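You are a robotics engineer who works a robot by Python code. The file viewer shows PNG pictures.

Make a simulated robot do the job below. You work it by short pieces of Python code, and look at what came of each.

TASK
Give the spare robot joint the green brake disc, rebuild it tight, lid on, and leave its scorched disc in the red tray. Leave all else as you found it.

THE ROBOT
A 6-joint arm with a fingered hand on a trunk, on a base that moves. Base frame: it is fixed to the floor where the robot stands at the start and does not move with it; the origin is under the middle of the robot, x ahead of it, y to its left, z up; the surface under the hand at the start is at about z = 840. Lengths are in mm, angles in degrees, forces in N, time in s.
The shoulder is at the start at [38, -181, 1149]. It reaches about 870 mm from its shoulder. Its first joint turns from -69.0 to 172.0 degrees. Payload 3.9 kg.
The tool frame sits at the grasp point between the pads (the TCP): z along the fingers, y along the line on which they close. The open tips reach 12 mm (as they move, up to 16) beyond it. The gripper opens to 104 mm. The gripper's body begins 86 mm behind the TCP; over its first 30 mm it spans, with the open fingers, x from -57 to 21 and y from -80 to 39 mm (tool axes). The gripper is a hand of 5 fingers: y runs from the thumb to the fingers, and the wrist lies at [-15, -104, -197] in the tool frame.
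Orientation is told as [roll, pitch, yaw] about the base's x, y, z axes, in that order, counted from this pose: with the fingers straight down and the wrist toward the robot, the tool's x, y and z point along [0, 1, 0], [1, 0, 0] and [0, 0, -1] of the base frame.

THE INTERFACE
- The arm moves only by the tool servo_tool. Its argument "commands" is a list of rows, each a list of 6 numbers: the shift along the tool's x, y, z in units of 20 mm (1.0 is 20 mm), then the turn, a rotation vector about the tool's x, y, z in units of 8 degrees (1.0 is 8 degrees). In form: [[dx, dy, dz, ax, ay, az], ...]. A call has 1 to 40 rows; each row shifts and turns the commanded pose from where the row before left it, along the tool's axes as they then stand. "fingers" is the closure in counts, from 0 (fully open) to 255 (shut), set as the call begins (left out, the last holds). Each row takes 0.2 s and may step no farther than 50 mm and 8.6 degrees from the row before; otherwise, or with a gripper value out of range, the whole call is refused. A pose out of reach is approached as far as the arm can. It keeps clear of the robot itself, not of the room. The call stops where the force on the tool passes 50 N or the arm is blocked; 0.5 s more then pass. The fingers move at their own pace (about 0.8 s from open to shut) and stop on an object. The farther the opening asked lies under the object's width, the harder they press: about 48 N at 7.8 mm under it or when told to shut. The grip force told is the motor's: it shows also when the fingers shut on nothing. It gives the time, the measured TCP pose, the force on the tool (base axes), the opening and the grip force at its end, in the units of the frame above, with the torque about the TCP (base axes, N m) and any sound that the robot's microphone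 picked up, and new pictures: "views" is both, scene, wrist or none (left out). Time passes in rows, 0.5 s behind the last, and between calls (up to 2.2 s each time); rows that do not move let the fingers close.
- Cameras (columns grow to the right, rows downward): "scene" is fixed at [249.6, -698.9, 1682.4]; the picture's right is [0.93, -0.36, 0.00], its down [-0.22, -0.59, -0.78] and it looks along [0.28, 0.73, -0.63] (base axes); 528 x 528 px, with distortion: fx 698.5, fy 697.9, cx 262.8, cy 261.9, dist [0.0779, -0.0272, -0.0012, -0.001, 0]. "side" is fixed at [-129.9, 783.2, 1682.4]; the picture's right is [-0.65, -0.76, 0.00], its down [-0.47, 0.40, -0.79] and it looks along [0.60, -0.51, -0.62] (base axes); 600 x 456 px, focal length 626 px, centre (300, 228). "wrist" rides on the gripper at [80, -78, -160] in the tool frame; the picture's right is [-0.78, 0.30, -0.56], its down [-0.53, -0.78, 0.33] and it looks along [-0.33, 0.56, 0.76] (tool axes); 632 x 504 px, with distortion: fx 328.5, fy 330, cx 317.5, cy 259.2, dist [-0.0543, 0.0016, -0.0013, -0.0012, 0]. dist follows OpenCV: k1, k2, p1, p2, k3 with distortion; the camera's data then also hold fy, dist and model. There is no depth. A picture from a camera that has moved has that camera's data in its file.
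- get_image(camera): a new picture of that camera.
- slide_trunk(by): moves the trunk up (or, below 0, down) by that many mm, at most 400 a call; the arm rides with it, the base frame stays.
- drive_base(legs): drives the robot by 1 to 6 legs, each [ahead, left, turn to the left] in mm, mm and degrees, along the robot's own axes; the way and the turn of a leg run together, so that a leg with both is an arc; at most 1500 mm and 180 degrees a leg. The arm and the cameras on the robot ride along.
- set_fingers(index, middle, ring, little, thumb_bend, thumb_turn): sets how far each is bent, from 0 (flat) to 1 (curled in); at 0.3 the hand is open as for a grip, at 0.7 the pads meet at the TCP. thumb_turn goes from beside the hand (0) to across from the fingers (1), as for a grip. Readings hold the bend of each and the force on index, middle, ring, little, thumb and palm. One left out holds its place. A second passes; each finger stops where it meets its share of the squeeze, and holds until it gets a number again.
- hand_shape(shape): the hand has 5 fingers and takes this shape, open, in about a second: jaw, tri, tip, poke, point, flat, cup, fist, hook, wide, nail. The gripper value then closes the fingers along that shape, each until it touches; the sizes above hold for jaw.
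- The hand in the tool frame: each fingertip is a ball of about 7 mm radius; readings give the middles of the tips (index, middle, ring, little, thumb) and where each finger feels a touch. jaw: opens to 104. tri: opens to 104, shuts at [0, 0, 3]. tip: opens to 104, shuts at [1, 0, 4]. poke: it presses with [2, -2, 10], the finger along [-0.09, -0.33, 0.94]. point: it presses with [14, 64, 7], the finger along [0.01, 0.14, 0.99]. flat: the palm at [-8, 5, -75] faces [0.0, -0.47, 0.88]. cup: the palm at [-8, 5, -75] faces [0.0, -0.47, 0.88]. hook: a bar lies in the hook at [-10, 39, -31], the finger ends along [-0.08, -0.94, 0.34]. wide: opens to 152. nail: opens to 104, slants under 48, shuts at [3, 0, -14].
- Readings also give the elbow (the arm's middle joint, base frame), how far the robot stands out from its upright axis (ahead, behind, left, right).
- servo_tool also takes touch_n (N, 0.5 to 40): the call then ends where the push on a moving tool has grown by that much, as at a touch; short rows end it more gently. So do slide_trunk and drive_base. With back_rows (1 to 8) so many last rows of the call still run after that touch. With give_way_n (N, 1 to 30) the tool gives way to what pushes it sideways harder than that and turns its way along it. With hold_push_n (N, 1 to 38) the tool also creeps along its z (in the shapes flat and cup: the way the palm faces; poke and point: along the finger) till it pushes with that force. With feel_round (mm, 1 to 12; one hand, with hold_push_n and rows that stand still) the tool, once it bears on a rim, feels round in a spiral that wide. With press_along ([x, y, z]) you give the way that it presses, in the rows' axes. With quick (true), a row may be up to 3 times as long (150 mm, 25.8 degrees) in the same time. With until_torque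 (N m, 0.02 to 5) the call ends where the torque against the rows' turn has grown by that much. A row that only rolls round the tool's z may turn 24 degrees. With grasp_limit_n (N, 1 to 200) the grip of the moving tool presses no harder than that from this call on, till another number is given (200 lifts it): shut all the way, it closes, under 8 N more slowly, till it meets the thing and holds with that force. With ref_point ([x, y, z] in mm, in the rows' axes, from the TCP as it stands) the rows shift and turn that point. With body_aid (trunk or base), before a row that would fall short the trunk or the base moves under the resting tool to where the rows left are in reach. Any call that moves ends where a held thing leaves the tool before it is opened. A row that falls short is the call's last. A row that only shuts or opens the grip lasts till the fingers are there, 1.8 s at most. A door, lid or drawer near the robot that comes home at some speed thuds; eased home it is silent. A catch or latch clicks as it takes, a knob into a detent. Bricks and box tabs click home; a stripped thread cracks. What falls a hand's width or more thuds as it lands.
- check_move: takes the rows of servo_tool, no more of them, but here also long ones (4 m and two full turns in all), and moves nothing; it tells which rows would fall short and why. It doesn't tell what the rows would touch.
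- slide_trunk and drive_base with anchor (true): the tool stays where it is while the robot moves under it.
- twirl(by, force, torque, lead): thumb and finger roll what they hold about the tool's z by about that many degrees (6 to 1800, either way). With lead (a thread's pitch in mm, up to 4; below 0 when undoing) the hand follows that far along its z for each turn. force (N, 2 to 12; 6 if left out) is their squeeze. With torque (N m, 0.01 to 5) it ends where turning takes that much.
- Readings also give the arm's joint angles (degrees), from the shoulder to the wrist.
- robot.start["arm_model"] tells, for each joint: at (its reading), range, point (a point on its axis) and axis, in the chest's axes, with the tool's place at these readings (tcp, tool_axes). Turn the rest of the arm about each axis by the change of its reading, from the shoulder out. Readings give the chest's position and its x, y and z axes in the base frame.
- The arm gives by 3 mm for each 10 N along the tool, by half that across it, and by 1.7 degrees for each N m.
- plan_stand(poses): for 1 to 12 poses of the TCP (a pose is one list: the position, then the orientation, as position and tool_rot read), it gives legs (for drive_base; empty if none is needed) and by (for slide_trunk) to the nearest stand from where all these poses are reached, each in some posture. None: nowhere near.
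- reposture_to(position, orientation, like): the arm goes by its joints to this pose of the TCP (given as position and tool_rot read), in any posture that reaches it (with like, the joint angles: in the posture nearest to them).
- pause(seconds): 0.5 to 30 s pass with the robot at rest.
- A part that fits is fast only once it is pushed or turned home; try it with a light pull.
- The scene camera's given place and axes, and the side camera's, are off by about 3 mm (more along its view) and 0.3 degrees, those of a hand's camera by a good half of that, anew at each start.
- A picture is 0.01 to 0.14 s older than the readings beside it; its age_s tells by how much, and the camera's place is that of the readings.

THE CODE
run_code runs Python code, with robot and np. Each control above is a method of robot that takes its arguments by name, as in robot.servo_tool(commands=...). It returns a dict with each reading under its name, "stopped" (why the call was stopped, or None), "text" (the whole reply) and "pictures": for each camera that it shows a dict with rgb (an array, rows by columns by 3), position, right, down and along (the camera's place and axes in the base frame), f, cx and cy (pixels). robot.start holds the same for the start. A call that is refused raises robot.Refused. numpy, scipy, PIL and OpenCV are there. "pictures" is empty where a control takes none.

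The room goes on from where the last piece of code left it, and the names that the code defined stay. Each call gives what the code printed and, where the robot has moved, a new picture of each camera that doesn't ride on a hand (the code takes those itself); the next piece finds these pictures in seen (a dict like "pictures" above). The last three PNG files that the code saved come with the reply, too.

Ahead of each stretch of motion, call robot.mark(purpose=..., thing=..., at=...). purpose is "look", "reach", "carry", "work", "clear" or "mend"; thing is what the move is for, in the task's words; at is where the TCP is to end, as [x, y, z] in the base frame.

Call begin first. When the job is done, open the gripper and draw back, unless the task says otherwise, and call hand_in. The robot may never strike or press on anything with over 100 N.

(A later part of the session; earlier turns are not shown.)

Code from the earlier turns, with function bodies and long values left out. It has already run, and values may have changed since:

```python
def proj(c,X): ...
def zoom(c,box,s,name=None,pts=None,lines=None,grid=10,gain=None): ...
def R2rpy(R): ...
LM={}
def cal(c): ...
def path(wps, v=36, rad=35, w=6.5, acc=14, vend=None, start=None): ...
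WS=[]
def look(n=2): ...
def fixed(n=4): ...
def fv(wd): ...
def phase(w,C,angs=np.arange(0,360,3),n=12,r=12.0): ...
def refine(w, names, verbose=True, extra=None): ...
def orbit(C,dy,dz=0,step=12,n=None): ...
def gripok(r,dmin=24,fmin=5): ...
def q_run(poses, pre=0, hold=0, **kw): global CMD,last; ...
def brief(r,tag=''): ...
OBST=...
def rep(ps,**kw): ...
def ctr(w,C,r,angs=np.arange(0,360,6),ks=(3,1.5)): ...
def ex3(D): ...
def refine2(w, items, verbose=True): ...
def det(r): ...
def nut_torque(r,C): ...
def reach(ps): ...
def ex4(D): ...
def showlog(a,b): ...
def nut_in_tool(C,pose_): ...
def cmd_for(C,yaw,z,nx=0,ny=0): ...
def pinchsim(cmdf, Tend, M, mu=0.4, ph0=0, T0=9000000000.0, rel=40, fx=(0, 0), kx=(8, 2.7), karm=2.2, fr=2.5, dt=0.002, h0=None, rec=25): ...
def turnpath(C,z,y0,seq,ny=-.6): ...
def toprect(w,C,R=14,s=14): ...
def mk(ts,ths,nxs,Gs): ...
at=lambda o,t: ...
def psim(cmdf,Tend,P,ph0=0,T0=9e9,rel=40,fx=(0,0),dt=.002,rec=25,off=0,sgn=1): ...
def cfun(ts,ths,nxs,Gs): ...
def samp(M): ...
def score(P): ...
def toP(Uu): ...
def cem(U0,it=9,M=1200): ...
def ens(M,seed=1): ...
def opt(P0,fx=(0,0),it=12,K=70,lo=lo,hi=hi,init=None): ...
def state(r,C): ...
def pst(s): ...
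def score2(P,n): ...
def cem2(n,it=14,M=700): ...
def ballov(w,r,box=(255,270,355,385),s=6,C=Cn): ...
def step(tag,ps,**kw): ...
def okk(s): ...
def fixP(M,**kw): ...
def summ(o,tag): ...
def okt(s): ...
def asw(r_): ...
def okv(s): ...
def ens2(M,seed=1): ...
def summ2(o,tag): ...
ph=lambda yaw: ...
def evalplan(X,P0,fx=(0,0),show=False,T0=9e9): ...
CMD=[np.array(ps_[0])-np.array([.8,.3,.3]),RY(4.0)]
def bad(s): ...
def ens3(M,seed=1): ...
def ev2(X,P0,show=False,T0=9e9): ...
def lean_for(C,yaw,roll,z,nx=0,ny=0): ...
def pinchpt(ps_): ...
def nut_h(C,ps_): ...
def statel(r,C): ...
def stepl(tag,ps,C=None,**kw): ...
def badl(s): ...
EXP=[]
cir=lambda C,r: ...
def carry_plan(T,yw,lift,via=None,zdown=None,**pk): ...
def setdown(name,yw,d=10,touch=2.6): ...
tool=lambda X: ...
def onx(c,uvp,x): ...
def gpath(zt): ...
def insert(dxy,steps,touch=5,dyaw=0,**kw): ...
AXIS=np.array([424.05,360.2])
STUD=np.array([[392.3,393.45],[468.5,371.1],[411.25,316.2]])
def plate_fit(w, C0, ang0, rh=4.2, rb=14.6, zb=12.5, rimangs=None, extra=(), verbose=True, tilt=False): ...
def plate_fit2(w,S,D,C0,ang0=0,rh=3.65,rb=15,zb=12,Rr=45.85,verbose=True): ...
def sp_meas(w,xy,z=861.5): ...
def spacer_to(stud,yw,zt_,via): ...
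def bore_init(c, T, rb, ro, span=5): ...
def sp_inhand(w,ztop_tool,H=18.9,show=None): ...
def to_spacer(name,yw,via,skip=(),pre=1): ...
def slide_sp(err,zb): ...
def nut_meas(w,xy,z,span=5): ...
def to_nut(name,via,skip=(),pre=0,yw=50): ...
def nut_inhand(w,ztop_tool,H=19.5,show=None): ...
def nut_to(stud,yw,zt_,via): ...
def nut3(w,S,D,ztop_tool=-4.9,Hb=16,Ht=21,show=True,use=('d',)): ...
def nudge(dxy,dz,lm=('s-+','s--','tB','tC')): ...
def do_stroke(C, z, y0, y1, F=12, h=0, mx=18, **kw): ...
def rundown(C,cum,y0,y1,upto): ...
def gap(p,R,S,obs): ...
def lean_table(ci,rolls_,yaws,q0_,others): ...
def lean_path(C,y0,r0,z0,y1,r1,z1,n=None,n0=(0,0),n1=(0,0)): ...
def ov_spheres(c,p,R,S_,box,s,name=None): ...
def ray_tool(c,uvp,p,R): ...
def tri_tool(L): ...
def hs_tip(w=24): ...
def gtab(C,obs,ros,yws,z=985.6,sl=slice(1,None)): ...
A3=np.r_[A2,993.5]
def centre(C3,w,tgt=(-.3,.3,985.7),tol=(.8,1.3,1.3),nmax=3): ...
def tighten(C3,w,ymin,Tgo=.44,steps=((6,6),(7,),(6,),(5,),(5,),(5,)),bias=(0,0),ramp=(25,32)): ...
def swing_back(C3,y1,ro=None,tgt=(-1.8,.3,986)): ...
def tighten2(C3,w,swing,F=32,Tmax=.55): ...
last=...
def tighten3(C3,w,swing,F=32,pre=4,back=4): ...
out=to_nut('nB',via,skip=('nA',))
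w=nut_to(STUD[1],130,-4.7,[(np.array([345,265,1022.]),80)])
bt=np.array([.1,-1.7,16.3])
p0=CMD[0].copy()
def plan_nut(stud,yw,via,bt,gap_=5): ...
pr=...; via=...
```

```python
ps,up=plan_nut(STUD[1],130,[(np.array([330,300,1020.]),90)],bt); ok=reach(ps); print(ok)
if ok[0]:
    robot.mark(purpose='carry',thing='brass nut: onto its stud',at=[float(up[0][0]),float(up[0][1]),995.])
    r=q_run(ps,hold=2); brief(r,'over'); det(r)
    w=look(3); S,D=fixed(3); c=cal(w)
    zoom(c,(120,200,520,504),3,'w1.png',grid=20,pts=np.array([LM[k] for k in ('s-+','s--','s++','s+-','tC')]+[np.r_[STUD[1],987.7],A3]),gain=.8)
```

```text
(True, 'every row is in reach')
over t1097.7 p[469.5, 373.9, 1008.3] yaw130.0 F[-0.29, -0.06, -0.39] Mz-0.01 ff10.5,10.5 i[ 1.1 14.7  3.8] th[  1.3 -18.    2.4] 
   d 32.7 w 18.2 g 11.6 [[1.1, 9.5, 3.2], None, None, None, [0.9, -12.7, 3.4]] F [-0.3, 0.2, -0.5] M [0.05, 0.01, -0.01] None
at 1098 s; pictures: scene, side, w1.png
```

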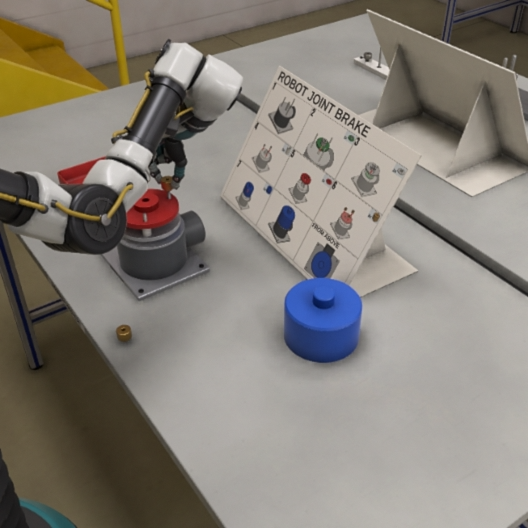

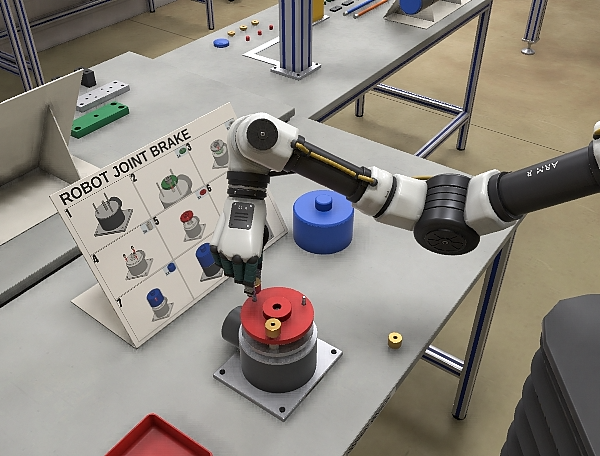

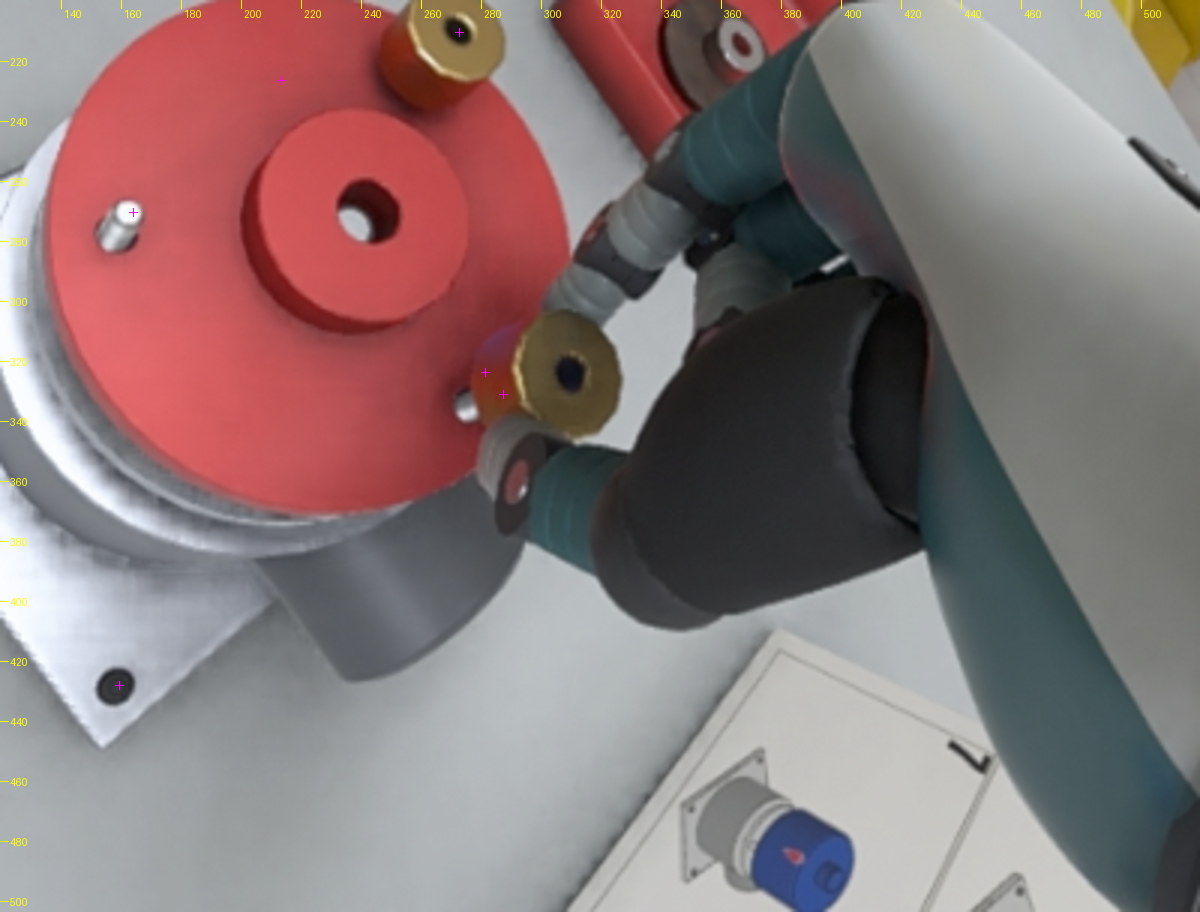

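```python
print({k:(LM[k],proj(c,LM[k])[0]) for k in ('s-+','s--','s++','s+-','tC','tB','hubb','rhub')})
def refine3(w,names,items,verbose=True):
    w.pop('pose',None); ex=[]
    for C,r_ in items:
        try:
            p_,x=ctr(w,C,r_)
            if abs(x[3]-r_)<.7 and np.linalg.norm(x[:2]-C[:2])<3.5: ex.append((np.array(C),p_,.35))
            else: print('  skip',x)
        except Exception as e: print(e)
    return refine(w,names,verbose,ex)
HUB3=np.r_[AXIS,984.7]
refine3(w,['s--','s+-','tC'],[(A3,11.9),(HUB3,22.7)])
t,b,e=nut3(w,S,D,use=('s',))
print('err',e[:2]-STUD[1],t[:2]-STUD[1])
c=cal(w); zoom(c,(140,190,340,350),6,'w1.png',grid=20,lines=[cir(A3,11.9),cir(HUB3,22.7),cir(np.r_[STUD[1],972.1],3.5),cir(np.r_[STUD[2],972.1],3.5),cir(np.r_[STUD[2],987.7],2.5),cir(np.r_[STUD[1],987.7],2.5)],gain=.8)
```

```text
{'s-+': (array([345.7, 416.4, 853.3]), array([213.5, 226.5])), 's--': (array([380. , 274.7, 853.3]), array([ 66.2, 300.2])), 's++': (array([467.9, 446.2, 853.3]), array([281.3, 323.7])), 's+-': (array([502.3, 304.5, 853.3]), array([159.3, 427.9])), 'tC': (array([411.2, 316.2, 987.7]), array([164.1, 270.5])), 'tB': (array([468.5, 371.1, 987.7]), array([287.4, 331. ])), 'hubb': (array([424. , 360.4, 984.7]), array([242.9, 271.3])), 'rhub': (array([424.1, 360.2, 984.8]), array([242.8, 271.5]))}
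  refine n 4 d [ 0.2  0.6 -0.6  0.1  0.   0. ] res 2.651793020610447 pose [ 468.5  373.5 1007.5] [  0.2  -0.1 129.9]
  top [ 468.8  371.6 1012.6] body bottom [468.3 371.3 996.6] end [468.1 371.2 991.6] top in tool [ 1.  -1.7 -5.1]
err [-0.4  0.1] [0.3 0.5]
at 1098 s; pictures: n.png, w1.png
```

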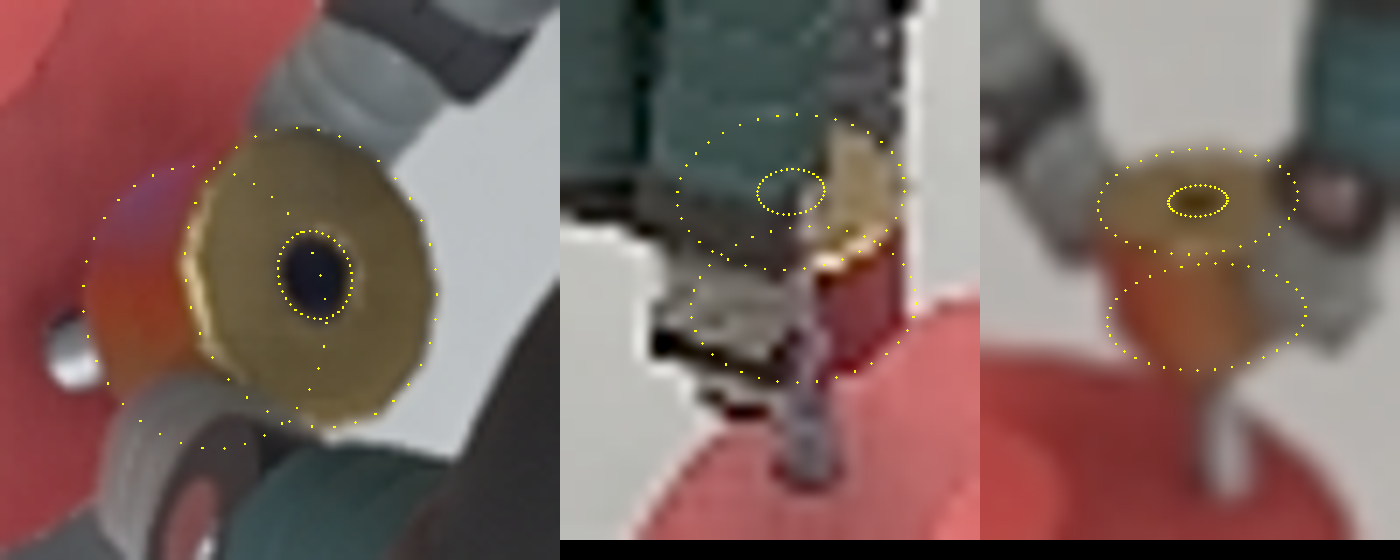

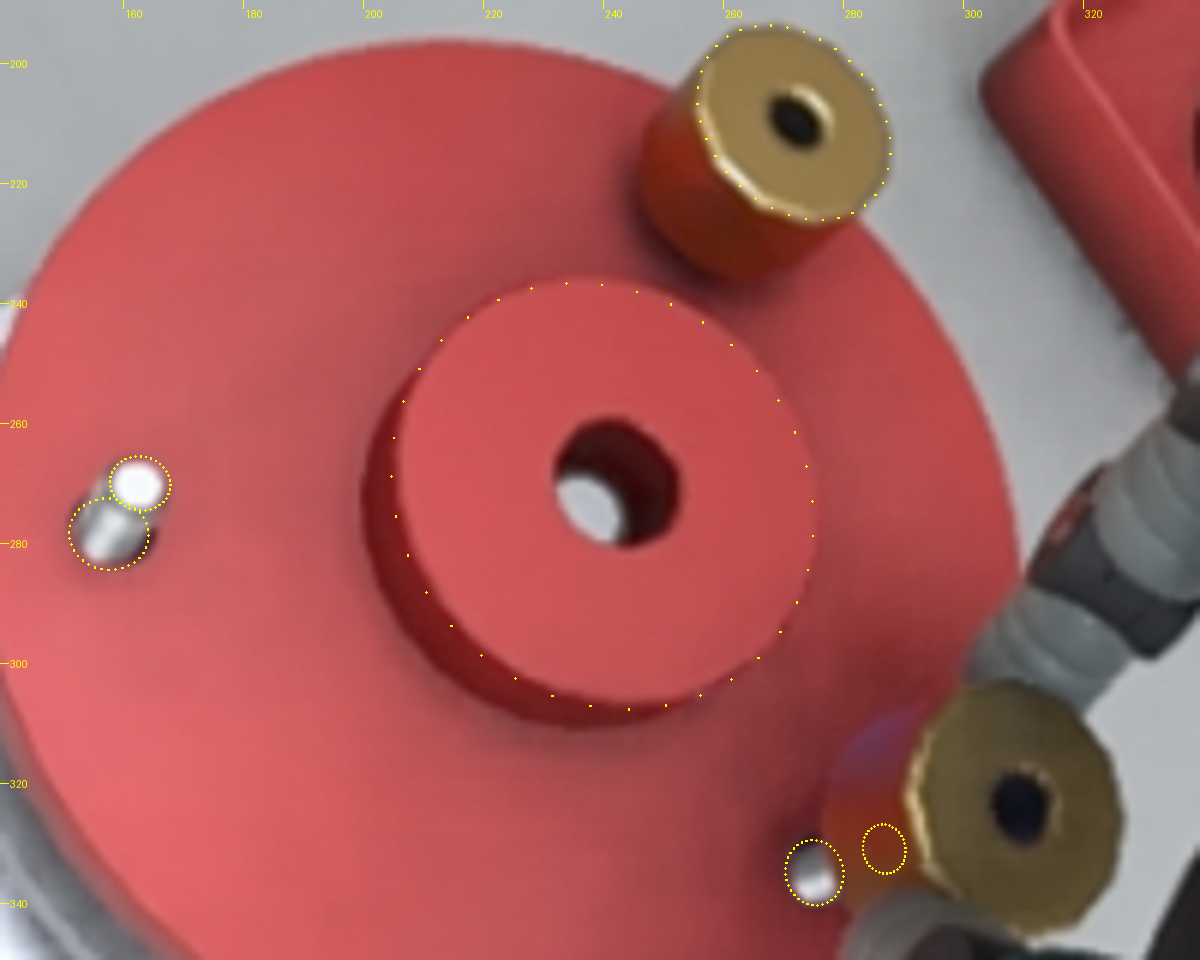

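```python
d=t[2]-998.5
r,tgt_=insert(np.array([.15,-.2]),[.8,1.7,2.5,2.5]+[(d-7.5)/2]*2+[1.2]*5,touch=3.5)
w=look(3); S,D=fixed(3); refine3(w,['s--','s+-','tC'],[(A3,11.9)])
t,b,e=nut3(w,S,D,use=('s',)); print('err',e[:2]-STUD[1],t[:2]-STUD[1])
```

```text
STOP stopped in row 10: the force on the tool changed by as much as was asked; the commanded pose now lies on the row's line, as far along as the tool got
insert t1100.2 p[469.2, 371.5, 993.5] yaw130.0 F[-1.1, 1.3, 0.8] Mz0.01 ff11.7,10.4 i[ 1.1 15.4  4.3] th[  2.2 -18.    3.3] 
   d 33.4 w 17.8 g 12.2 [[0.6, 11.3, 4.6], None, None, None, [2.0, -11.9, 2.9]] F [-1.1, 1.3, 0.8] M [0.01, -0.01, 0.01] stopped in row 10: the force on the tool changed by as much as was asked; the commanded pose now lies on the row's line, as far along as the tool got
  refine n 3 d [-0.7  0.6 -0.4  0.   0.   0. ] res 0.7243708944287164 pose [468.6 372.4 993. ] [  0.2  -0.  129.9]
  top [468.4 370.8 998.2] body bottom [469.8 370.2 982.2] end [470.2 370.  977.2] top in tool [ 1.2 -1.1 -5.2]
err [ 1.7 -1.1] [-0.1 -0.3]
at 1100 s; pictures: scene, side, n.png
```

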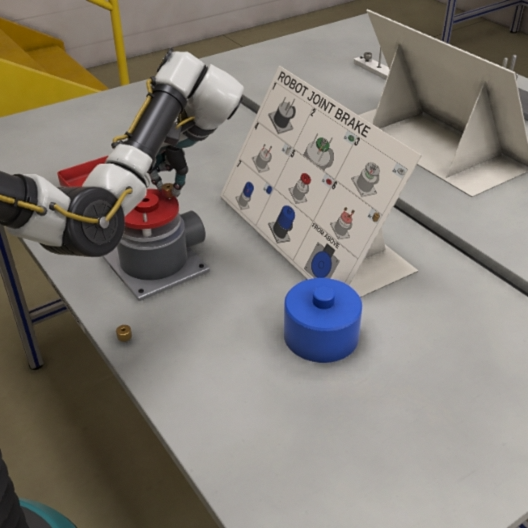

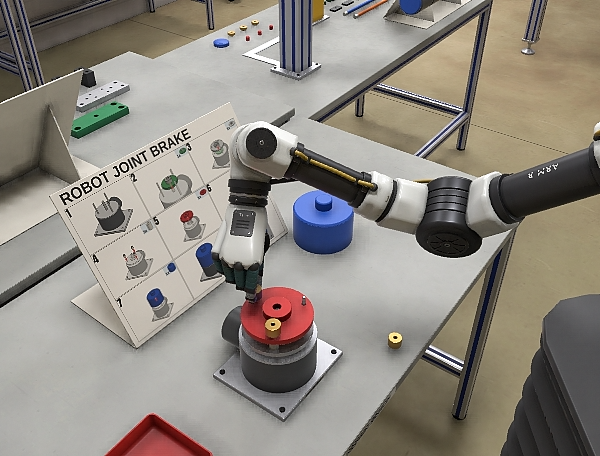

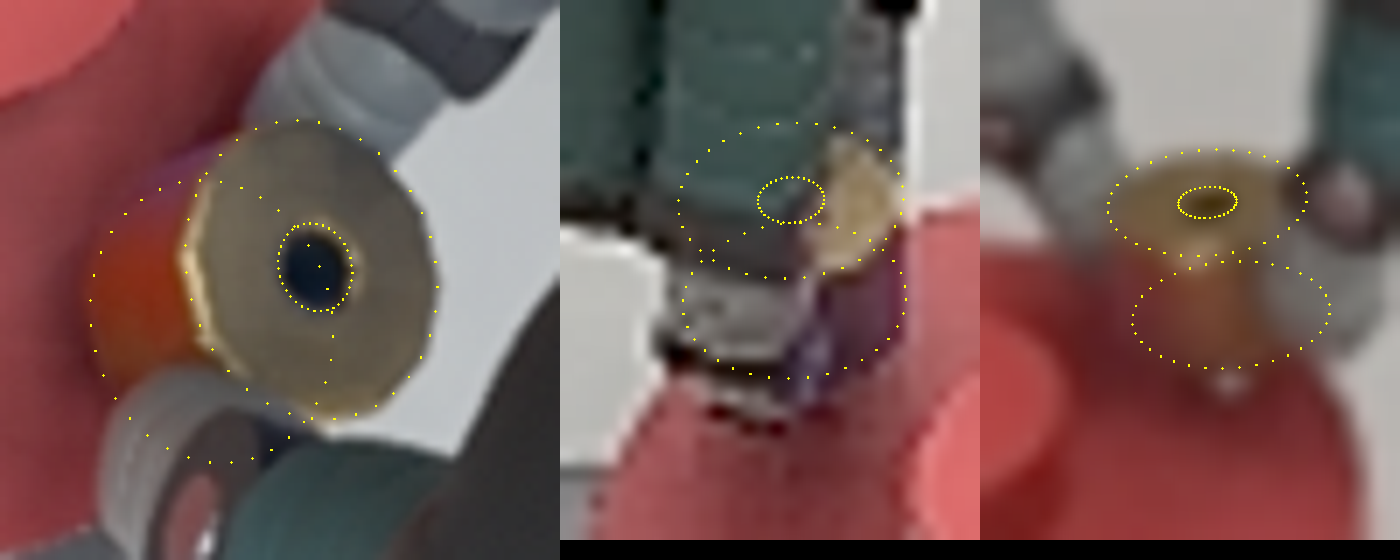

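```python
CB=STUD[1].copy(); CMD[0]=w['pose'][0].copy()
robot.mark(purpose='work',thing='brass nut: screw on',at=[float(CB[0]),float(CB[1]),990.])
ps=orbit(CB,-73,dz=-.3,n=10); ps=[(p-[0,0,.7],R) for p,R in ps]; print(reach(ps))
r=q_run(ps); brief(r,'first'); det(r); cum=73
if gripok(r):
    r=do_stroke(CB,993.2,136,57); cum+=79
    if r and gripok(r):
        r=do_stroke(CB,993.0,136,57,h=3.2); cum+=79; det(r)
w=look(3); S,D=fixed(3); refine3(w,['s-+','s--','tC'],[(A3,11.9)]); t,b,e=nut3(w,S,D,use=('d',),ztop_tool=-(998-w['pose'][0][2]))
```

```text
(True, 'every row is in reach')
first t1102.6 p[469.4, 372.4, 993.2] yaw57.2 F[1.0, 3.1, 1.0] Mz-0.02 ff12.7,10.5 i[ 1.1 15.4  4.3] th[  0.8 -17.1   3.7] 
   d 32.5 w 17.7 g 12.0 [[0.4, 10.8, 4.6], None, None, None, [0.9, -12.1, 2.6]] F [1.0, 3.1, 1.0] M [0.06, -0.02, -0.02] None
turn t1107.7 p[469.0, 371.6, 993.1] yaw57.1 F[0.3, 4.7, 0.6] Mz0.06 ff13.1,9.4 i[ 1.1 15.9  4.8] th[  0.2 -16.8   3.4] 
turn t1113.8 p[468.5, 370.7, 993.2] yaw57.0 F[0.63, 1.11, -4.11] Mz0.01 ff9.7,8.3 i[ 0.3 17.3  3.8] th[  1.  -17.1   2.8] 
   d 34.4 w 20.3 g 12.2 [[-0.6, 13.2, 4.0], None, None, None, [1.3, -11.8, 3.6]] F [1.4, 0.9, -4.3] M [0.01, -0.03, 0.01] None
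  refine n 2 d [-0.   0.1  0.1 -0.   0.   0. ] res 0.28656413242271944 pose [468.4 371.  993.5] [ 0.4  0.4 57. ]
  top [468.4 371.4 997.6] body bottom [467.9 370.9 981.6] end [467.7 370.8 976.6] top in tool [ 0.3  0.4 -4.1]
at 1114 s; pictures: scene, side, n.png
```

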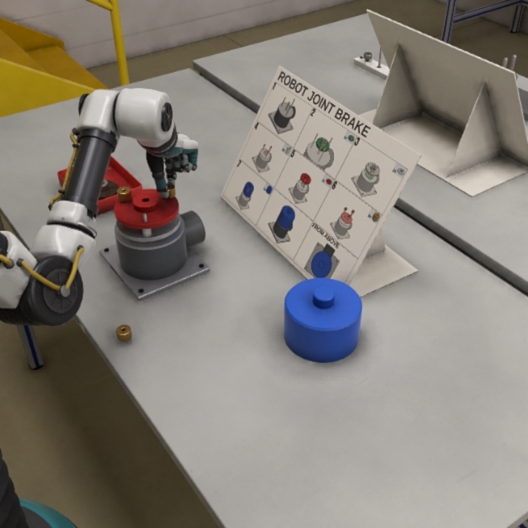

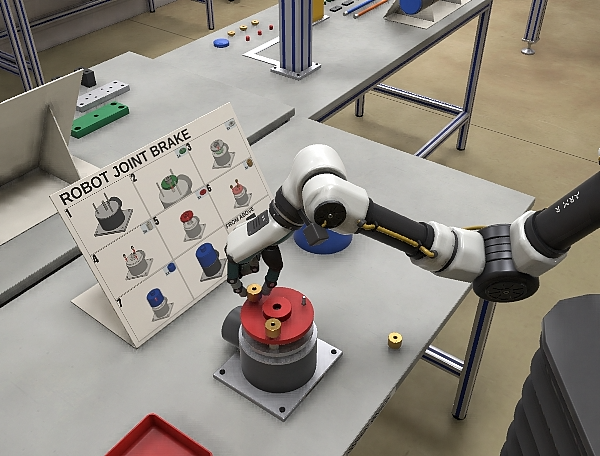

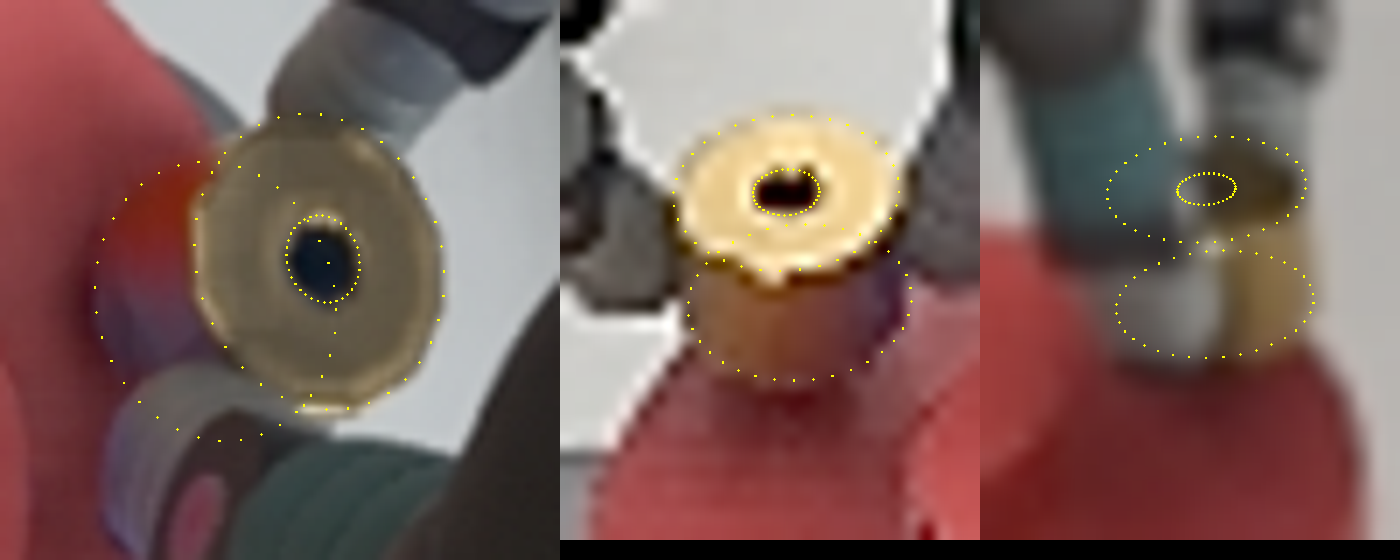

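```python
cum,r=rundown(CB,cum,136,57,1150); print(cum)
w=look(3); S,D=fixed(3); refine3(w,['s-+','s--','tC'],[(A3,11.9)]); t,b,e=nut3(w,S,D,use=('d',),ztop_tool=-(994.5-w['pose'][0][2]))
```

```text
turn t1119.9 p[468.9, 371.7, 991.5] yaw57.1 F[1.4, -0.2, 0.1] Mz0.04 ff11.1,9.5 i[-0.4 15.9  3.8] th[ -0.7 -17.1   2.7] 
turn t1125.0 p[468.6, 371.8, 993.9] yaw56.9 F[2.6, 0.4, -0.2] Mz0.0 ff11.0,10.4 i[ 0.  15.   3.7] th[ -0.8 -17.1   3.3] 
turn t1130.0 p[469.9, 371.9, 991.8] yaw57.1 F[2.7, 1.0, -0.1] Mz0.05 ff12.5,10.5 i[-0.3 14.7  4.4] th[ -0.1 -18.2   2.2] 
turn t1135.1 p[469.8, 372.2, 991.9] yaw56.8 F[2.1, 0.6, -0.5] Mz0.03 ff11.8,9.7 i[-0.7 14.8  3.5] th[ -1.2 -17.3   2.7] 
turn t1140.0 p[468.7, 370.9, 991.8] yaw56.9 F[1.4, 0.0, 0.5] Mz0.02 ff13.1,11.5 i[ 0.6 15.2  4.4] th[ -0.8 -16.8   2.6] 
turn t1145.2 p[469.2, 370.4, 991.8] yaw56.9 F[-0.3, -1.7, 0.6] Mz0.03 ff8.9,10.2 i[ 0.3 16.7  3.1] th[ -0.1 -17.1   2.7] 
turn t1150.5 p[469.0, 371.4, 993.4] yaw57.2 F[-0.4, -1.5, 0.0] Mz0.06 ff9.1,10.3 i[ 1.3 16.2  3.1] th[ -1.3 -17.4   2.6] 
turn t1155.5 p[469.7, 374.0, 993.3] yaw56.9 F[1.3, 0.0, -0.2] Mz0.06 ff12.5,11.0 i[ 1.8 14.7  4.4] th[  0.1 -18.1   3. ] 
turn t1160.5 p[469.0, 370.9, 992.2] yaw56.7 F[1.2, 0.8, 0.1] Mz0.02 ff11.0,9.5 i[-0.1 15.3  3.9] th[ -0.3 -18.2   2.1] 
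turn t1165.7 p[468.7, 372.1, 993.6] yaw56.6 F[3.0, 0.7, 0.4] Mz0.03 ff10.7,8.2 i[ 1.6 16.5  4. ] th[ -1.2 -16.7   1.8] 
turn t1170.8 p[470.2, 370.4, 993.2] yaw57.1 F[2.5, -1.7, -0.6] Mz0.04 ff10.0,11.3 i[ 1.2 16.   4.3] th[ -0.9 -16.7   3.4] 
turn t1176.0 p[467.8, 371.5, 992.4] yaw57.0 F[1.2, -0.5, 0.0] Mz0.05 ff10.2,10.8 i[ 1.2 15.9  4.3] th[ -2.1 -18.4   3.3] 
1179
  refine n 1 d [-0.6 -0.3 -0.2 -0.  -0.   0. ] res 0.31033230954229957 pose [467.4 371.3 992. ] [ 0.3 -0.2 57. ]
  top [468.3 370.5 993.9] body bottom [467.9 370.4 977.9] end [467.8 370.3 972.9] top in tool [-1.2 -0.2 -1.9]
at 1176 s; pictures: scene, side, n.png
```

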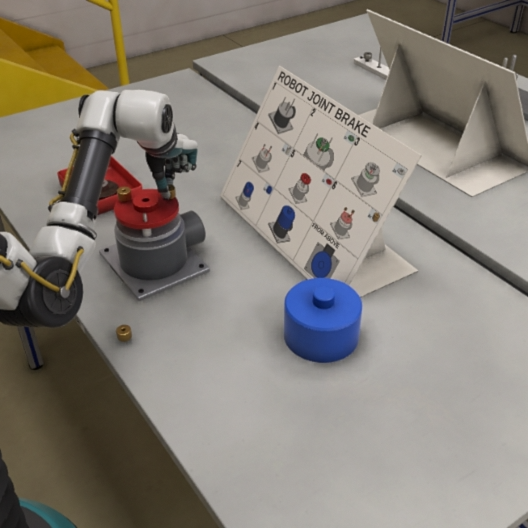

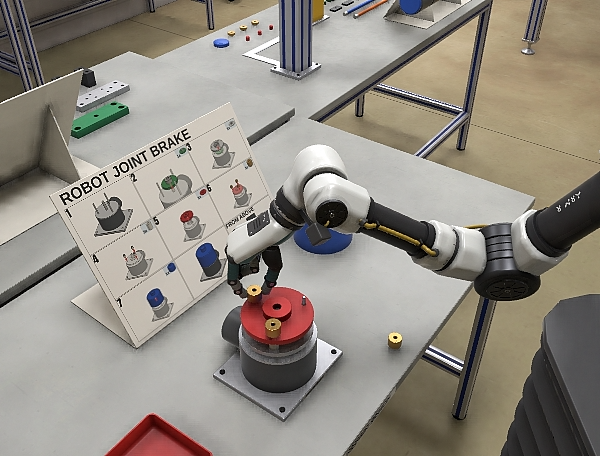

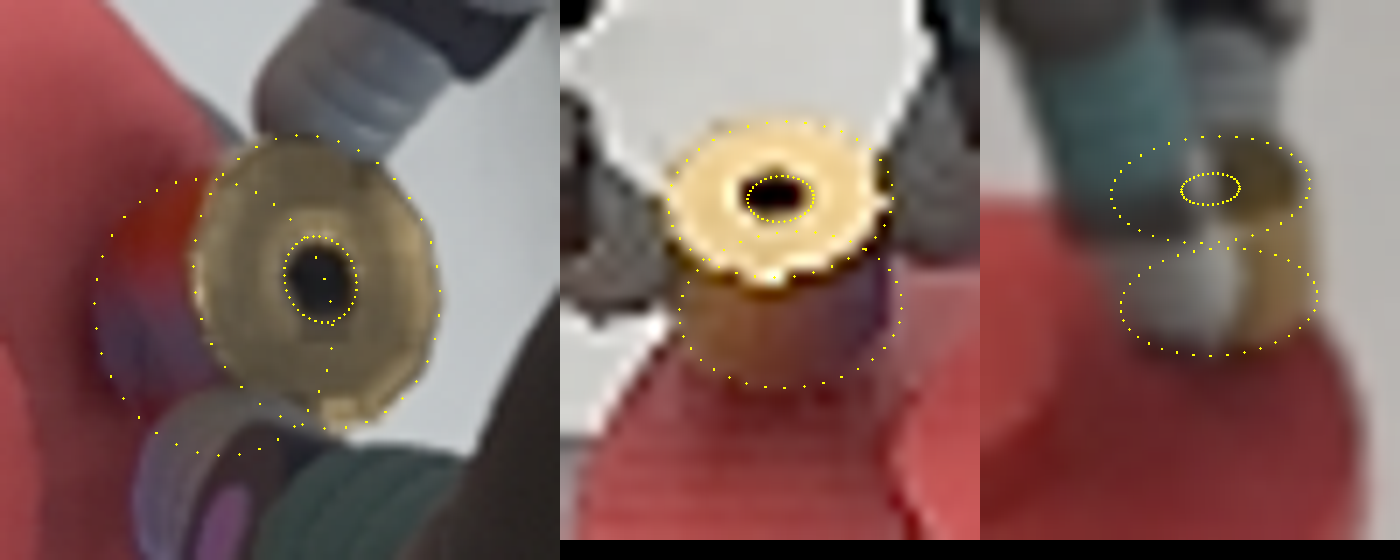

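```python
CMD[0][2]+=1.8
def rundown2(C,cum,y0,y1,upto,z=989.6):
    while cum<upto:
        r=do_stroke(C,z,y0,y1,until_torque=.15,mx=14)
        if r is None: break
        if r['stopped']: cum+=y0-r['tool_rot'][2]; print('stopped at',cum,r['moment']); break
        cum+=y0-y1
        if not gripok(r): print('grip?'); det(r); break
        if nut_torque(r,C)>.115: print('torque',nut_torque(r,C)); break
    return cum,r
cum,r=rundown2(CB,cum,136,57,1800); print(cum); det(r)
r=q_run([],pre=1,fingers=fv(33)); brief(r,'open')
B3=np.r_[CB,993.5]
w=look(3); S,D=fixed(3); refine3(w,['s-+','s--','tC'],[(A3,11.9)]); t,b,e=nut3(w,S,D,use=('d',),ztop_tool=-(993.5-w['pose'][0][2]))
```

```text
turn t1181.0 p[469.6, 370.5, 990.8] yaw57.2 F[-0.7, -2.2, 0.7] Mz0.04 ff10.5,11.5 i[-0.2 16.6  4.1] th[  0.1 -16.7   3.4] 
Traceback (most recent call last):
  File "code249", line 11, in <module>
    cum,r=rundown2(CB,cum,136,57,1800); print(cum); det(r)
          ~~~~~~~~^^^^^^^^^^^^^^^^^^^^
  File "code249", line 9, in rundown2
    if nut_torque(r,C)>.115: print('torque',nut_torque(r,C)); break
       ~~~~~~~~~~^^^^^
  File "code68", line 3, in nut_torque
    d=(np.array(C)-np.array(r['position']))/1000; F=np.array(r['ft_force']); return r['moment'][2]-(d[0]*F[1]-d[1]*F[0])
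       ~~~~~~~~~~~^~~~~~~~~~~~~~~~~~~~~~~~
ValueError: operands could not be broadcast together with shapes (2,) (3,)
at 1181 s; pictures: scene, side
```

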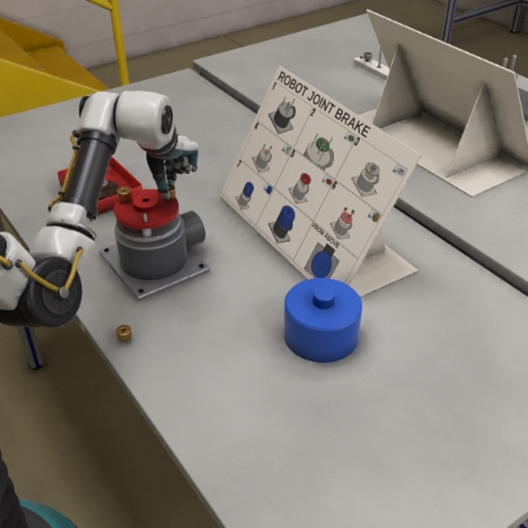

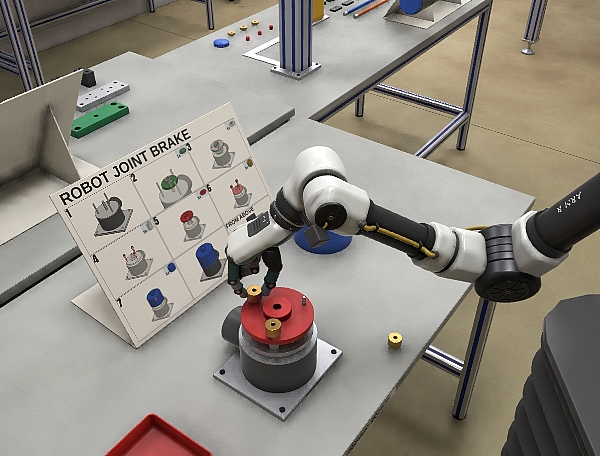

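```python
cum=1258; B3=np.r_[CB,993.5]
cum,r=rundown2(B3,cum,136,57,1800); print(cum); det(r)
r=q_run([],pre=1,fingers=fv(33)); brief(r,'open')
w=look(3); S,D=fixed(3); refine3(w,['s-+','s--','tC'],[(A3,11.9)]); t,b,e=nut3(w,S,D,use=('d',),ztop_tool=-(993.5-w['pose'][0][2]))
```

```text
turn t1188.9 p[467.9, 370.9, 991.1] yaw57.0 F[0.9, -2.0, -0.9] Mz0.07 ff11.8,12.7 i[-0.3 16.1  4.3] th[ -0.9 -17.7   2.7] 
turn t1194.3 p[468.5, 370.7, 990.9] yaw57.1 F[0.1, 2.1, -0.7] Mz0.09 ff12.5,10.6 i[ 0.2 16.   4. ] th[ -1.3 -16.5   1.6] 
  STOP stopped in row 8: the torque grew by the amount asked; the commanded pose is now the measured one
turn t1202.1 p[468.9, 371.2, 990.9] yaw57.4 F[1.0, 1.6, -0.4] Mz0.14 ff12.7,10.6 i[-0.3 15.8  4. ] th[ -0.9 -18.6   2.7] 
stopped at 1494.6 [0.03, 0.01, 0.14]
1494.6
   d 34.4 w 18.9 g 12.1 [[-0.2, 10.9, 4.5], None, None, None, [0.9, -13.5, 2.7]] F [1.0, 1.6, -0.4] M [0.03, 0.01, 0.14] stopped in row 8: the torque grew by the amount asked; the commanded pose is now the measured one
open t1203.5 p[468.5, 370.6, 991.2] yaw57.1 F[-0.23, 0.91, -0.22] Mz0.0 ff0.1,0.0 i[-0.3 24.3  4.3] th[ -0.3 -24.7   2.7] 
  refine n 2 d [-0.2  1.   0.2 -0.  -0.  -0. ] res 1.274241780862927 pose [468.5 371.4 991.5] [ 0.3  0.1 57.1]
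  top [468.1 371.2 994.2] body bottom [467.7 371.  978.2] end [467.6 371.  973.2] top in tool [ 0.2 -0.4 -2.7]
at 1203 s; pictures: scene, side, n.png
```

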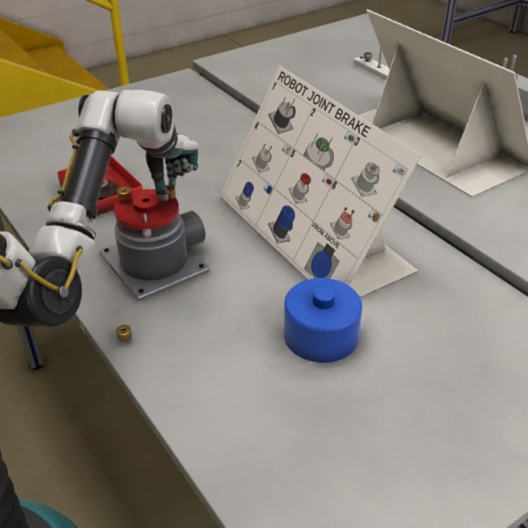

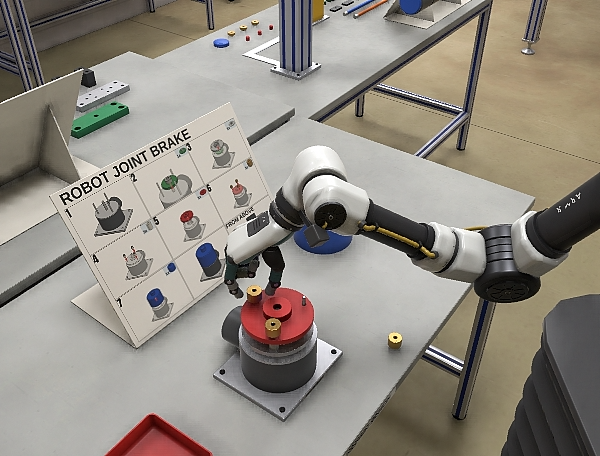

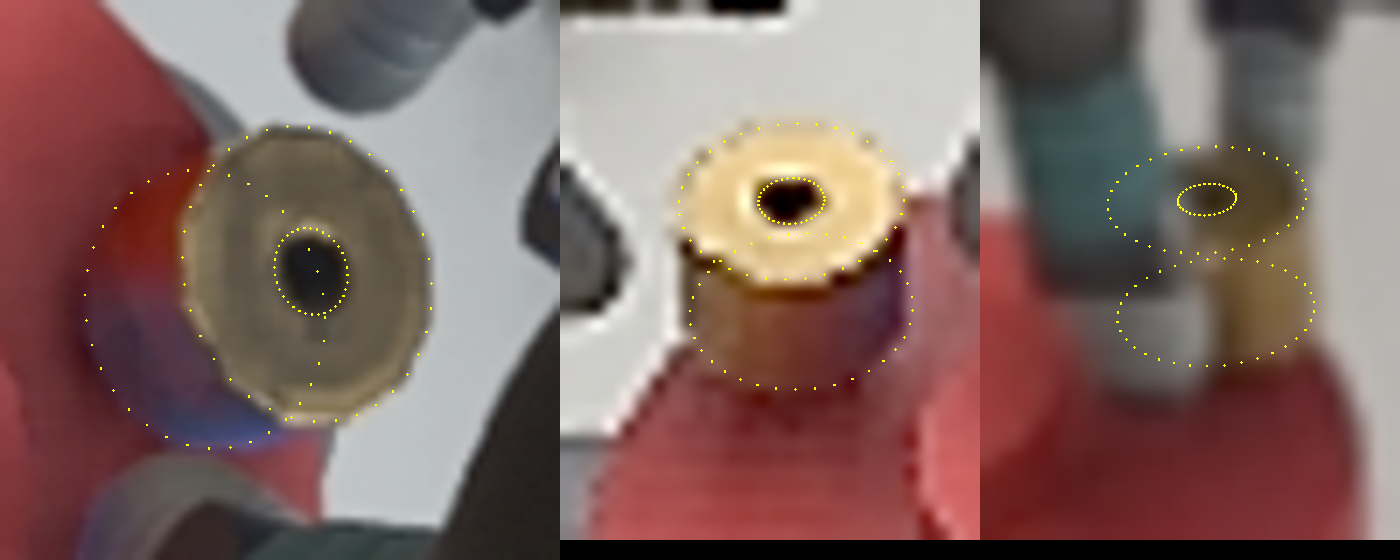

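```python
for r_,s_,tag in EXP:
    if s_.get('t',0)>800 and s_['t']<1040:
        print(tag,'roll',r_['tool_rot'][0],end=' ')
        try: pst(s_)
        except Exception: print(s_)
print(phase(w,B3))
obs={'stack':OBST['stack'],'hub':OBST['hub'],'boss':OBST['boss'],'nA':OBST['nA'],'stC':OBST['stC']}
gtab(CB,obs,[30,35,39,45,-30,-39],[130,120,110,100,90,80,70,60,55,50,45])
y_from=57; lean_table(1,[30,35,39,45,-30,-39],[130,120,110,100,90,80,70,60,50],np.array(last['joint angles']),{'nA':OBST['nA'],'stC':OBST['stC']})
```

```text
grip roll 38.9 t=1026.0 yaw=82.8 T=-0.02 nx=0.7 ny=-0.2 aI=87.2 aT=85.1 e=-0.3 zI=985.5 zT=985.1 rI=16.7 rT=15.5 Fx=0.3 Fy=-1.5 Fz=-0.3 g=15.9 fI=13.8 fT=14.9
g28 roll 38.9 t=1026.7 yaw=82.8 T=0.03 nx=0.2 ny=-0.3 aI=81.9 aT=83.2 e=0.2 zI=984.1 zT=985.5 rI=16.2 rT=15.4 Fx=1.8 Fy=-2.4 Fz=0.4 g=28.0 fI=25.6 fT=27.5
g40 roll 38.9 t=1027.3 yaw=82.9 T=0.05 nx=-0.8 ny=2.6 aI=84.8 aT=82.6 e=-0.3 zI=983.9 zT=985.1 rI=14.2 rT=16.9 Fx=0.7 Fy=-6.2 Fz=0.0 g=39.7 fI=30.3 fT=35.4
turn roll 39.0 t=1028.2 yaw=69.4 T=0.23 nx=-2.3 ny=3.5 aI=77.9 aT=72.3 e=-0.8 zI=985.6 zT=985.2 rI=14.8 rT=16.7 Fx=0.4 Fy=-9.1 Fz=-0.7 g=39.5 fI=30.1 fT=37.8
turn roll 39.2 t=1029.0 yaw=64.5 T=0.14 nx=-2.4 ny=3.6 aI=73.4 aT=68.7 e=-0.7 zI=985.7 zT=983.8 rI=14.6 rT=15.5 Fx=1.2 Fy=-8.4 Fz=0.3 g=39.8 fI=30.4 fT=37.8
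turn roll 39.0 t=1029.7 yaw=59.3 T=0.20 nx=-2.0 ny=3.5 aI=66.7 aT=59.2 e=-1.0 zI=985.3 zT=985.3 rI=14.7 rT=16.6 Fx=-0.1 Fy=-9.1 Fz=0.4 g=40.3 fI=30.4 fT=38.9
turn roll 38.8 t=1030.3 yaw=54.3 T=0.24 nx=-1.4 ny=2.3 aI=59.1 aT=59.0 e=-0.0 zI=984.4 zT=983.4 rI=15.9 rT=15.0 Fx=0.4 Fy=-7.9 Fz=0.4 g=40.3 fI=30.5 fT=37.9
grip roll 39.1 t=1037.8 yaw=93.1 T=-0.02 nx=1.9 ny=-0.2 aI=88.1 aT=101.8 e=1.9 zI=985.4 zT=987.2 rI=16.9 rT=16.5 Fx=-2.7 Fy=-0.7 Fz=0.4 g=10.5 fI=9.0 fT=9.4
g28 roll 39.1 t=1038.6 yaw=93.0 T=-0.02 nx=3.6 ny=0.6 aI=84.8 aT=108.3 e=3.3 zI=984.8 zT=985.3 rI=15.6 rT=17.1 Fx=-4.5 Fy=-1.0 Fz=-0.4 g=28.0 fI=23.8 fT=24.6
g40 roll 39.1 t=1039.2 yaw=93.1 T=-0.06 nx=5.0 ny=3.1 aI=68.6 aT=117.7 e=6.9 zI=985.4 zT=986.1 rI=14.5 rT=16.3 Fx=-5.6 Fy=-4.2 Fz=0.6 g=40.5 fI=28.8 fT=35.8
(np.float64(7.5), np.float64(0.17), np.int64(116))
30 130:18.7stack0 120:18.7stack0 110:18.7stack0 100:18.7stack0 90:18.9stack0 80:19.4stack0 70:19.9stack0 60:20.5stack0 55:19.2hub3 50:17.6hub3 45:16.1hub3
35 130:18.1stack0 120:18.1stack0 110:18.1stack0 100:18.2stack0 90:18.5stack0 80:19.0stack0 70:19.6stack0 60:20.2stack0 55:19.6hub3 50:17.9hub3 45:16.2hub3
39 130:17.6stack0 120:17.6stack0 110:17.6stack0 100:17.7stack0 90:18.1stack0 80:18.7stack0 70:19.3stack0 60:19.9stack0 55:19.9hub3 50:18.1hub3 45:16.3hub3
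45 130:16.6stack0 120:16.6stack0 110:16.6stack0 100:16.9stack0 90:17.4stack0 80:18.1stack0 70:18.8stack0 60:19.4stack0 55:19.6stack0 50:18.4hub3 45:16.5hub3
-30 130:7.6hub0 120:10.5hub0 110:14.0hub0 100:17.0stack0 90:14.6hub3 80:12.4hub3 70:11.2hub3 60:10.9hub3 55:10.9hub3 50:10.9hub3 45:10.9hub3
-39 130:5.2hub0 120:8.2hub0 110:11.8hub0 100:14.4hub3 90:11.4hub3 80:9.4hub3 70:8.8hub3 60:8.8hub3 55:8.8hub3 50:8.8hub3 45:8.8hub3
roll 30: 130:-- 120:-- 110:m7/s19/g6st 100:m11/s45/g6st 90:m18/s60/g6st 80:m26/s71/g6st 70:m34/s78/g6st 60:m41/s83/g6hu 50:m46/s87/g3hu 
roll 35: 130:-- 120:-- 110:-- 100:m10/s26/g6st 90:m16/s50/g6st 80:m24/s64/g6st 70:m33/s73/g6st 60:m42/s79/g6hu 50:m48/s81/g3hu 
roll 39: 130:-- 120:-- 110:-- 100:-- 90:m14/s39/g6st 80:m22/s58/g6st 70:m32/s69/g6st 60:m42/s75/g6hu 50:m50/s77/g3hu 
roll 45: 130:-- 120:-- 110:-- 100:-- 90:m13/s6/g6st 80:m20/s46/g6st 70:m31/s62/g6st 60:m42/s70/g6st 50:m53/s73/g3hu 
roll -30: 130:m39/s81/g6st 120:m36/s78/g6st 110:m34/s78/g6st 100:m32/s79/g6st 90:m32/s83/g6st 80:m33/s87/g6st 70:m28/s91/g6st 60:m23/s94/g6hu 50:m20/s96/g3hu 
roll -39: 130:m36/s75/g5hu 120:m32/s74/g6st 110:m30/s77/g6st 100:m30/s81/g6st 90:m31/s86/g6st 80:m28/s90/g6st 70:m23/s90/g6st 60:m19/s90/g6hu 50:m16/s92/g3hu
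at 1203 s; pictures: none, as the robot has not moved
```

```python
rows_=[]
for w_ in WS:
    tt=w_['r'].get('clock',0)
    if 1015<tt<1088:
        try:
            if 'pose' not in w_: refine2(w_,[(A3,11.9)],verbose=False)
            rows_.append((tt,'pic',phase(w_,A3),R2rpy(w_['pose'][1]).round(0).tolist()))
        except Exception as ex: pass
for r_,s_,tag in EXP:
    if 1015<s_.get('t',0)<1088:
        ph=None
        if r_.get('pictures') and 'wrist' in r_['pictures']:
            try:
                w_=asw(r_); refine2(w_,[(A3,11.9)],verbose=False); ph=phase(w_,A3)
            except Exception: pass
        rows_.append((s_['t'],tag,'yaw %.0f aI %.0f aT %.0f T %.2f nx %.1f'%(s_['yaw'],s_['aI'],s_['aT'],s_['T'],s_['nx']),ph))
for x in sorted(rows_,key=lambda x:x[0]): print(*[(tuple(float(v) for v in y) if isinstance(y,tuple) else y) for y in x])
```

```text
1019.5 pic (23.1, 0.13, 100.0) [0.0, -0.0, 33.0]
1023.3 pic (23.9, 0.13, 114.0) [39.0, -0.0, 83.0]
1026.0 grip yaw 83 aI 87 aT 85 T -0.02 nx 0.7 None
1026.7 g28 yaw 83 aI 82 aT 83 T 0.03 nx 0.2 None
1027.3 g40 yaw 83 aI 85 aT 83 T 0.05 nx -0.8 None
1028.2 turn yaw 69 aI 78 aT 72 T 0.23 nx -2.3 (17.3, 0.14, 107.0)
1029.0 turn yaw 65 aI 73 aT 69 T 0.14 nx -2.4 (13.3, 0.13, 108.0)
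1029.7 turn yaw 59 aI 67 aT 59 T 0.20 nx -2.0 (7.6, 0.09, 108.0)
1030.3 turn yaw 54 aI 59 aT 59 T 0.24 nx -1.4 (2.5, 0.08, 111.0)
1033.1 pic (4.1, 0.09, 117.0) [39.0, -0.0, 54.0]
1035.2 pic (4.3, 0.12, 116.0) [39.0, 0.0, 93.0]
1037.8 grip yaw 93 aI 88 aT 102 T -0.02 nx 1.9 None
1038.6 g28 yaw 93 aI 85 aT 108 T -0.02 nx 3.6 None
1039.2 g40 yaw 93 aI 69 aT 118 T -0.06 nx 5.0 None
1040.9 pic (5.2, 0.13, 112.0) [39.0, 0.0, 93.0]
1042.2 pic (6.1, 0.15, 120.0) [39.0, 0.0, 93.0]
1042.8 pic (5.1, 0.12, 111.0) [39.0, 0.0, 93.0]
1044.6 grip yaw 93 aI 95 aT 91 T -0.01 nx -0.3 None
1045.2 g28 yaw 93 aI 93 aT 94 T -0.01 nx -0.4 None
1045.8 g40 yaw 93 aI 92 aT 101 T -0.07 nx 0.8 None
1046.7 turn yaw 79 aI 44 aT 160 T -0.06 nx 8.4 (3.3, 0.11, 104.0)
1050.0 pic (16.2, 0.14, 119.0) [39.0, -0.0, 79.0]
1050.9 pic (17.9, 0.13, 112.0) [38.0, 0.0, 76.0]
1051.7 pic (19.1, 0.13, 115.0) [38.0, 0.0, 76.0]
1053.3 grip yaw 76 aI 80 aT 76 T 0.01 nx -1.5 None
1054.0 g25 yaw 76 aI 81 aT 72 T 0.05 nx -1.3 None
1054.7 g32 yaw 76 aI 85 aT 75 T 0.05 nx -1.4 None
1055.6 turn yaw 64 aI 77 aT 68 T 0.20 nx -1.7 (16.2, 0.15, 119.0)
1056.6 turn yaw 57 aI 69 aT 61 T 0.21 nx -1.4 (7.8, 0.17, 114.0)
1057.2 turn yaw 51 aI 61 aT 52 T 0.09 nx -1.0 (29.4, 0.11, 112.0)
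1057.8 turn yaw 46 aI 57 aT 46 T 0.18 nx -1.1 (25.1, 0.12, 113.0)
1058.4 turn yaw 42 aI 52 aT 43 T 0.26 nx -1.1 (19.6, 0.12, 110.0)
1059.0 turn yaw 37 aI 46 aT 36 T 0.28 nx -0.9 (15.7, 0.17, 114.0)
1061.1 pic (18.5, 0.11, 120.0) [38.0, 0.0, 36.0]
1063.6 pic (17.3, 0.09, 114.0) [38.0, -0.0, 77.0]
1065.1 grip yaw 77 aI 85 aT 78 T -0.01 nx -0.3 None
1065.8 g25 yaw 78 aI 87 aT 72 T 0.01 nx -2.0 None
1066.4 g32 yaw 78 aI 87 aT 68 T -0.01 nx -1.9 None
1067.3 turn yaw 64 aI 87 aT 47 T 0.11 nx -5.6 (13.2, 0.08, 99.0)
1067.8 turn yaw 57 aI 83 aT 48 T 0.20 nx -5.8 (11.0, 0.1, 102.0)
1068.3 turn yaw 52 aI 82 aT 43 T 0.27 nx -6.3 (11.3, 0.16, 101.0)
1068.9 turn yaw 47 aI 77 aT 32 T 0.29 nx -6.2 (7.0, 0.17, 101.0)
1072.2 pic (10.1, 0.16, 110.0) [39.0, 1.0, 48.0]
1074.3 pic (13.0, 0.13, 115.0) [39.0, 0.0, 70.0]
1075.2 pic (12.0, 0.09, 119.0) [39.0, 0.0, 70.0]
1076.7 grip yaw 70 aI 97 aT 73 T -0.13 nx 0.6 None
1077.9 pic (15.9, 0.08, 116.0) [39.0, 0.0, 70.0]
1078.4 pic (12.6, 0.13, 118.0) [39.0, 0.0, 70.0]
1078.4 pic (12.6, 0.12, 118.0) [39.0, 0.0, 70.0]
1078.9 pic (13.6, 0.09, 119.0) [39.0, 0.0, 70.0]
1078.9 pic (13.4, 0.11, 119.0) [39.0, 0.0, 70.0]
1079.4 pic (12.8, 0.1, 119.0) [39.0, 0.0, 70.0]
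1079.4 pic (13.2, 0.1, 119.0) [39.0, 0.0, 70.0]
1079.4 pic (13.1, 0.1, 119.0) [39.0, 0.0, 70.0]
1079.9 pic (14.7, 0.14, 117.0) [39.0, 0.0, 74.0]
1081.6 grip yaw 74 aI 81 aT 68 T 0.02 nx -2.1 None
1082.2 g25 yaw 74 aI 86 aT 64 T -0.00 nx -2.4 None
1083.8 turn yaw 39 aI 68 aT 30 T 0.30 nx -6.2 (1.9, 0.05, 108.0)
1086.6 pic (10.9, 0.08, 113.0) [40.0, 1.0, 40.0]
at 1203 s; pictures: none, as the robot has not moved
```

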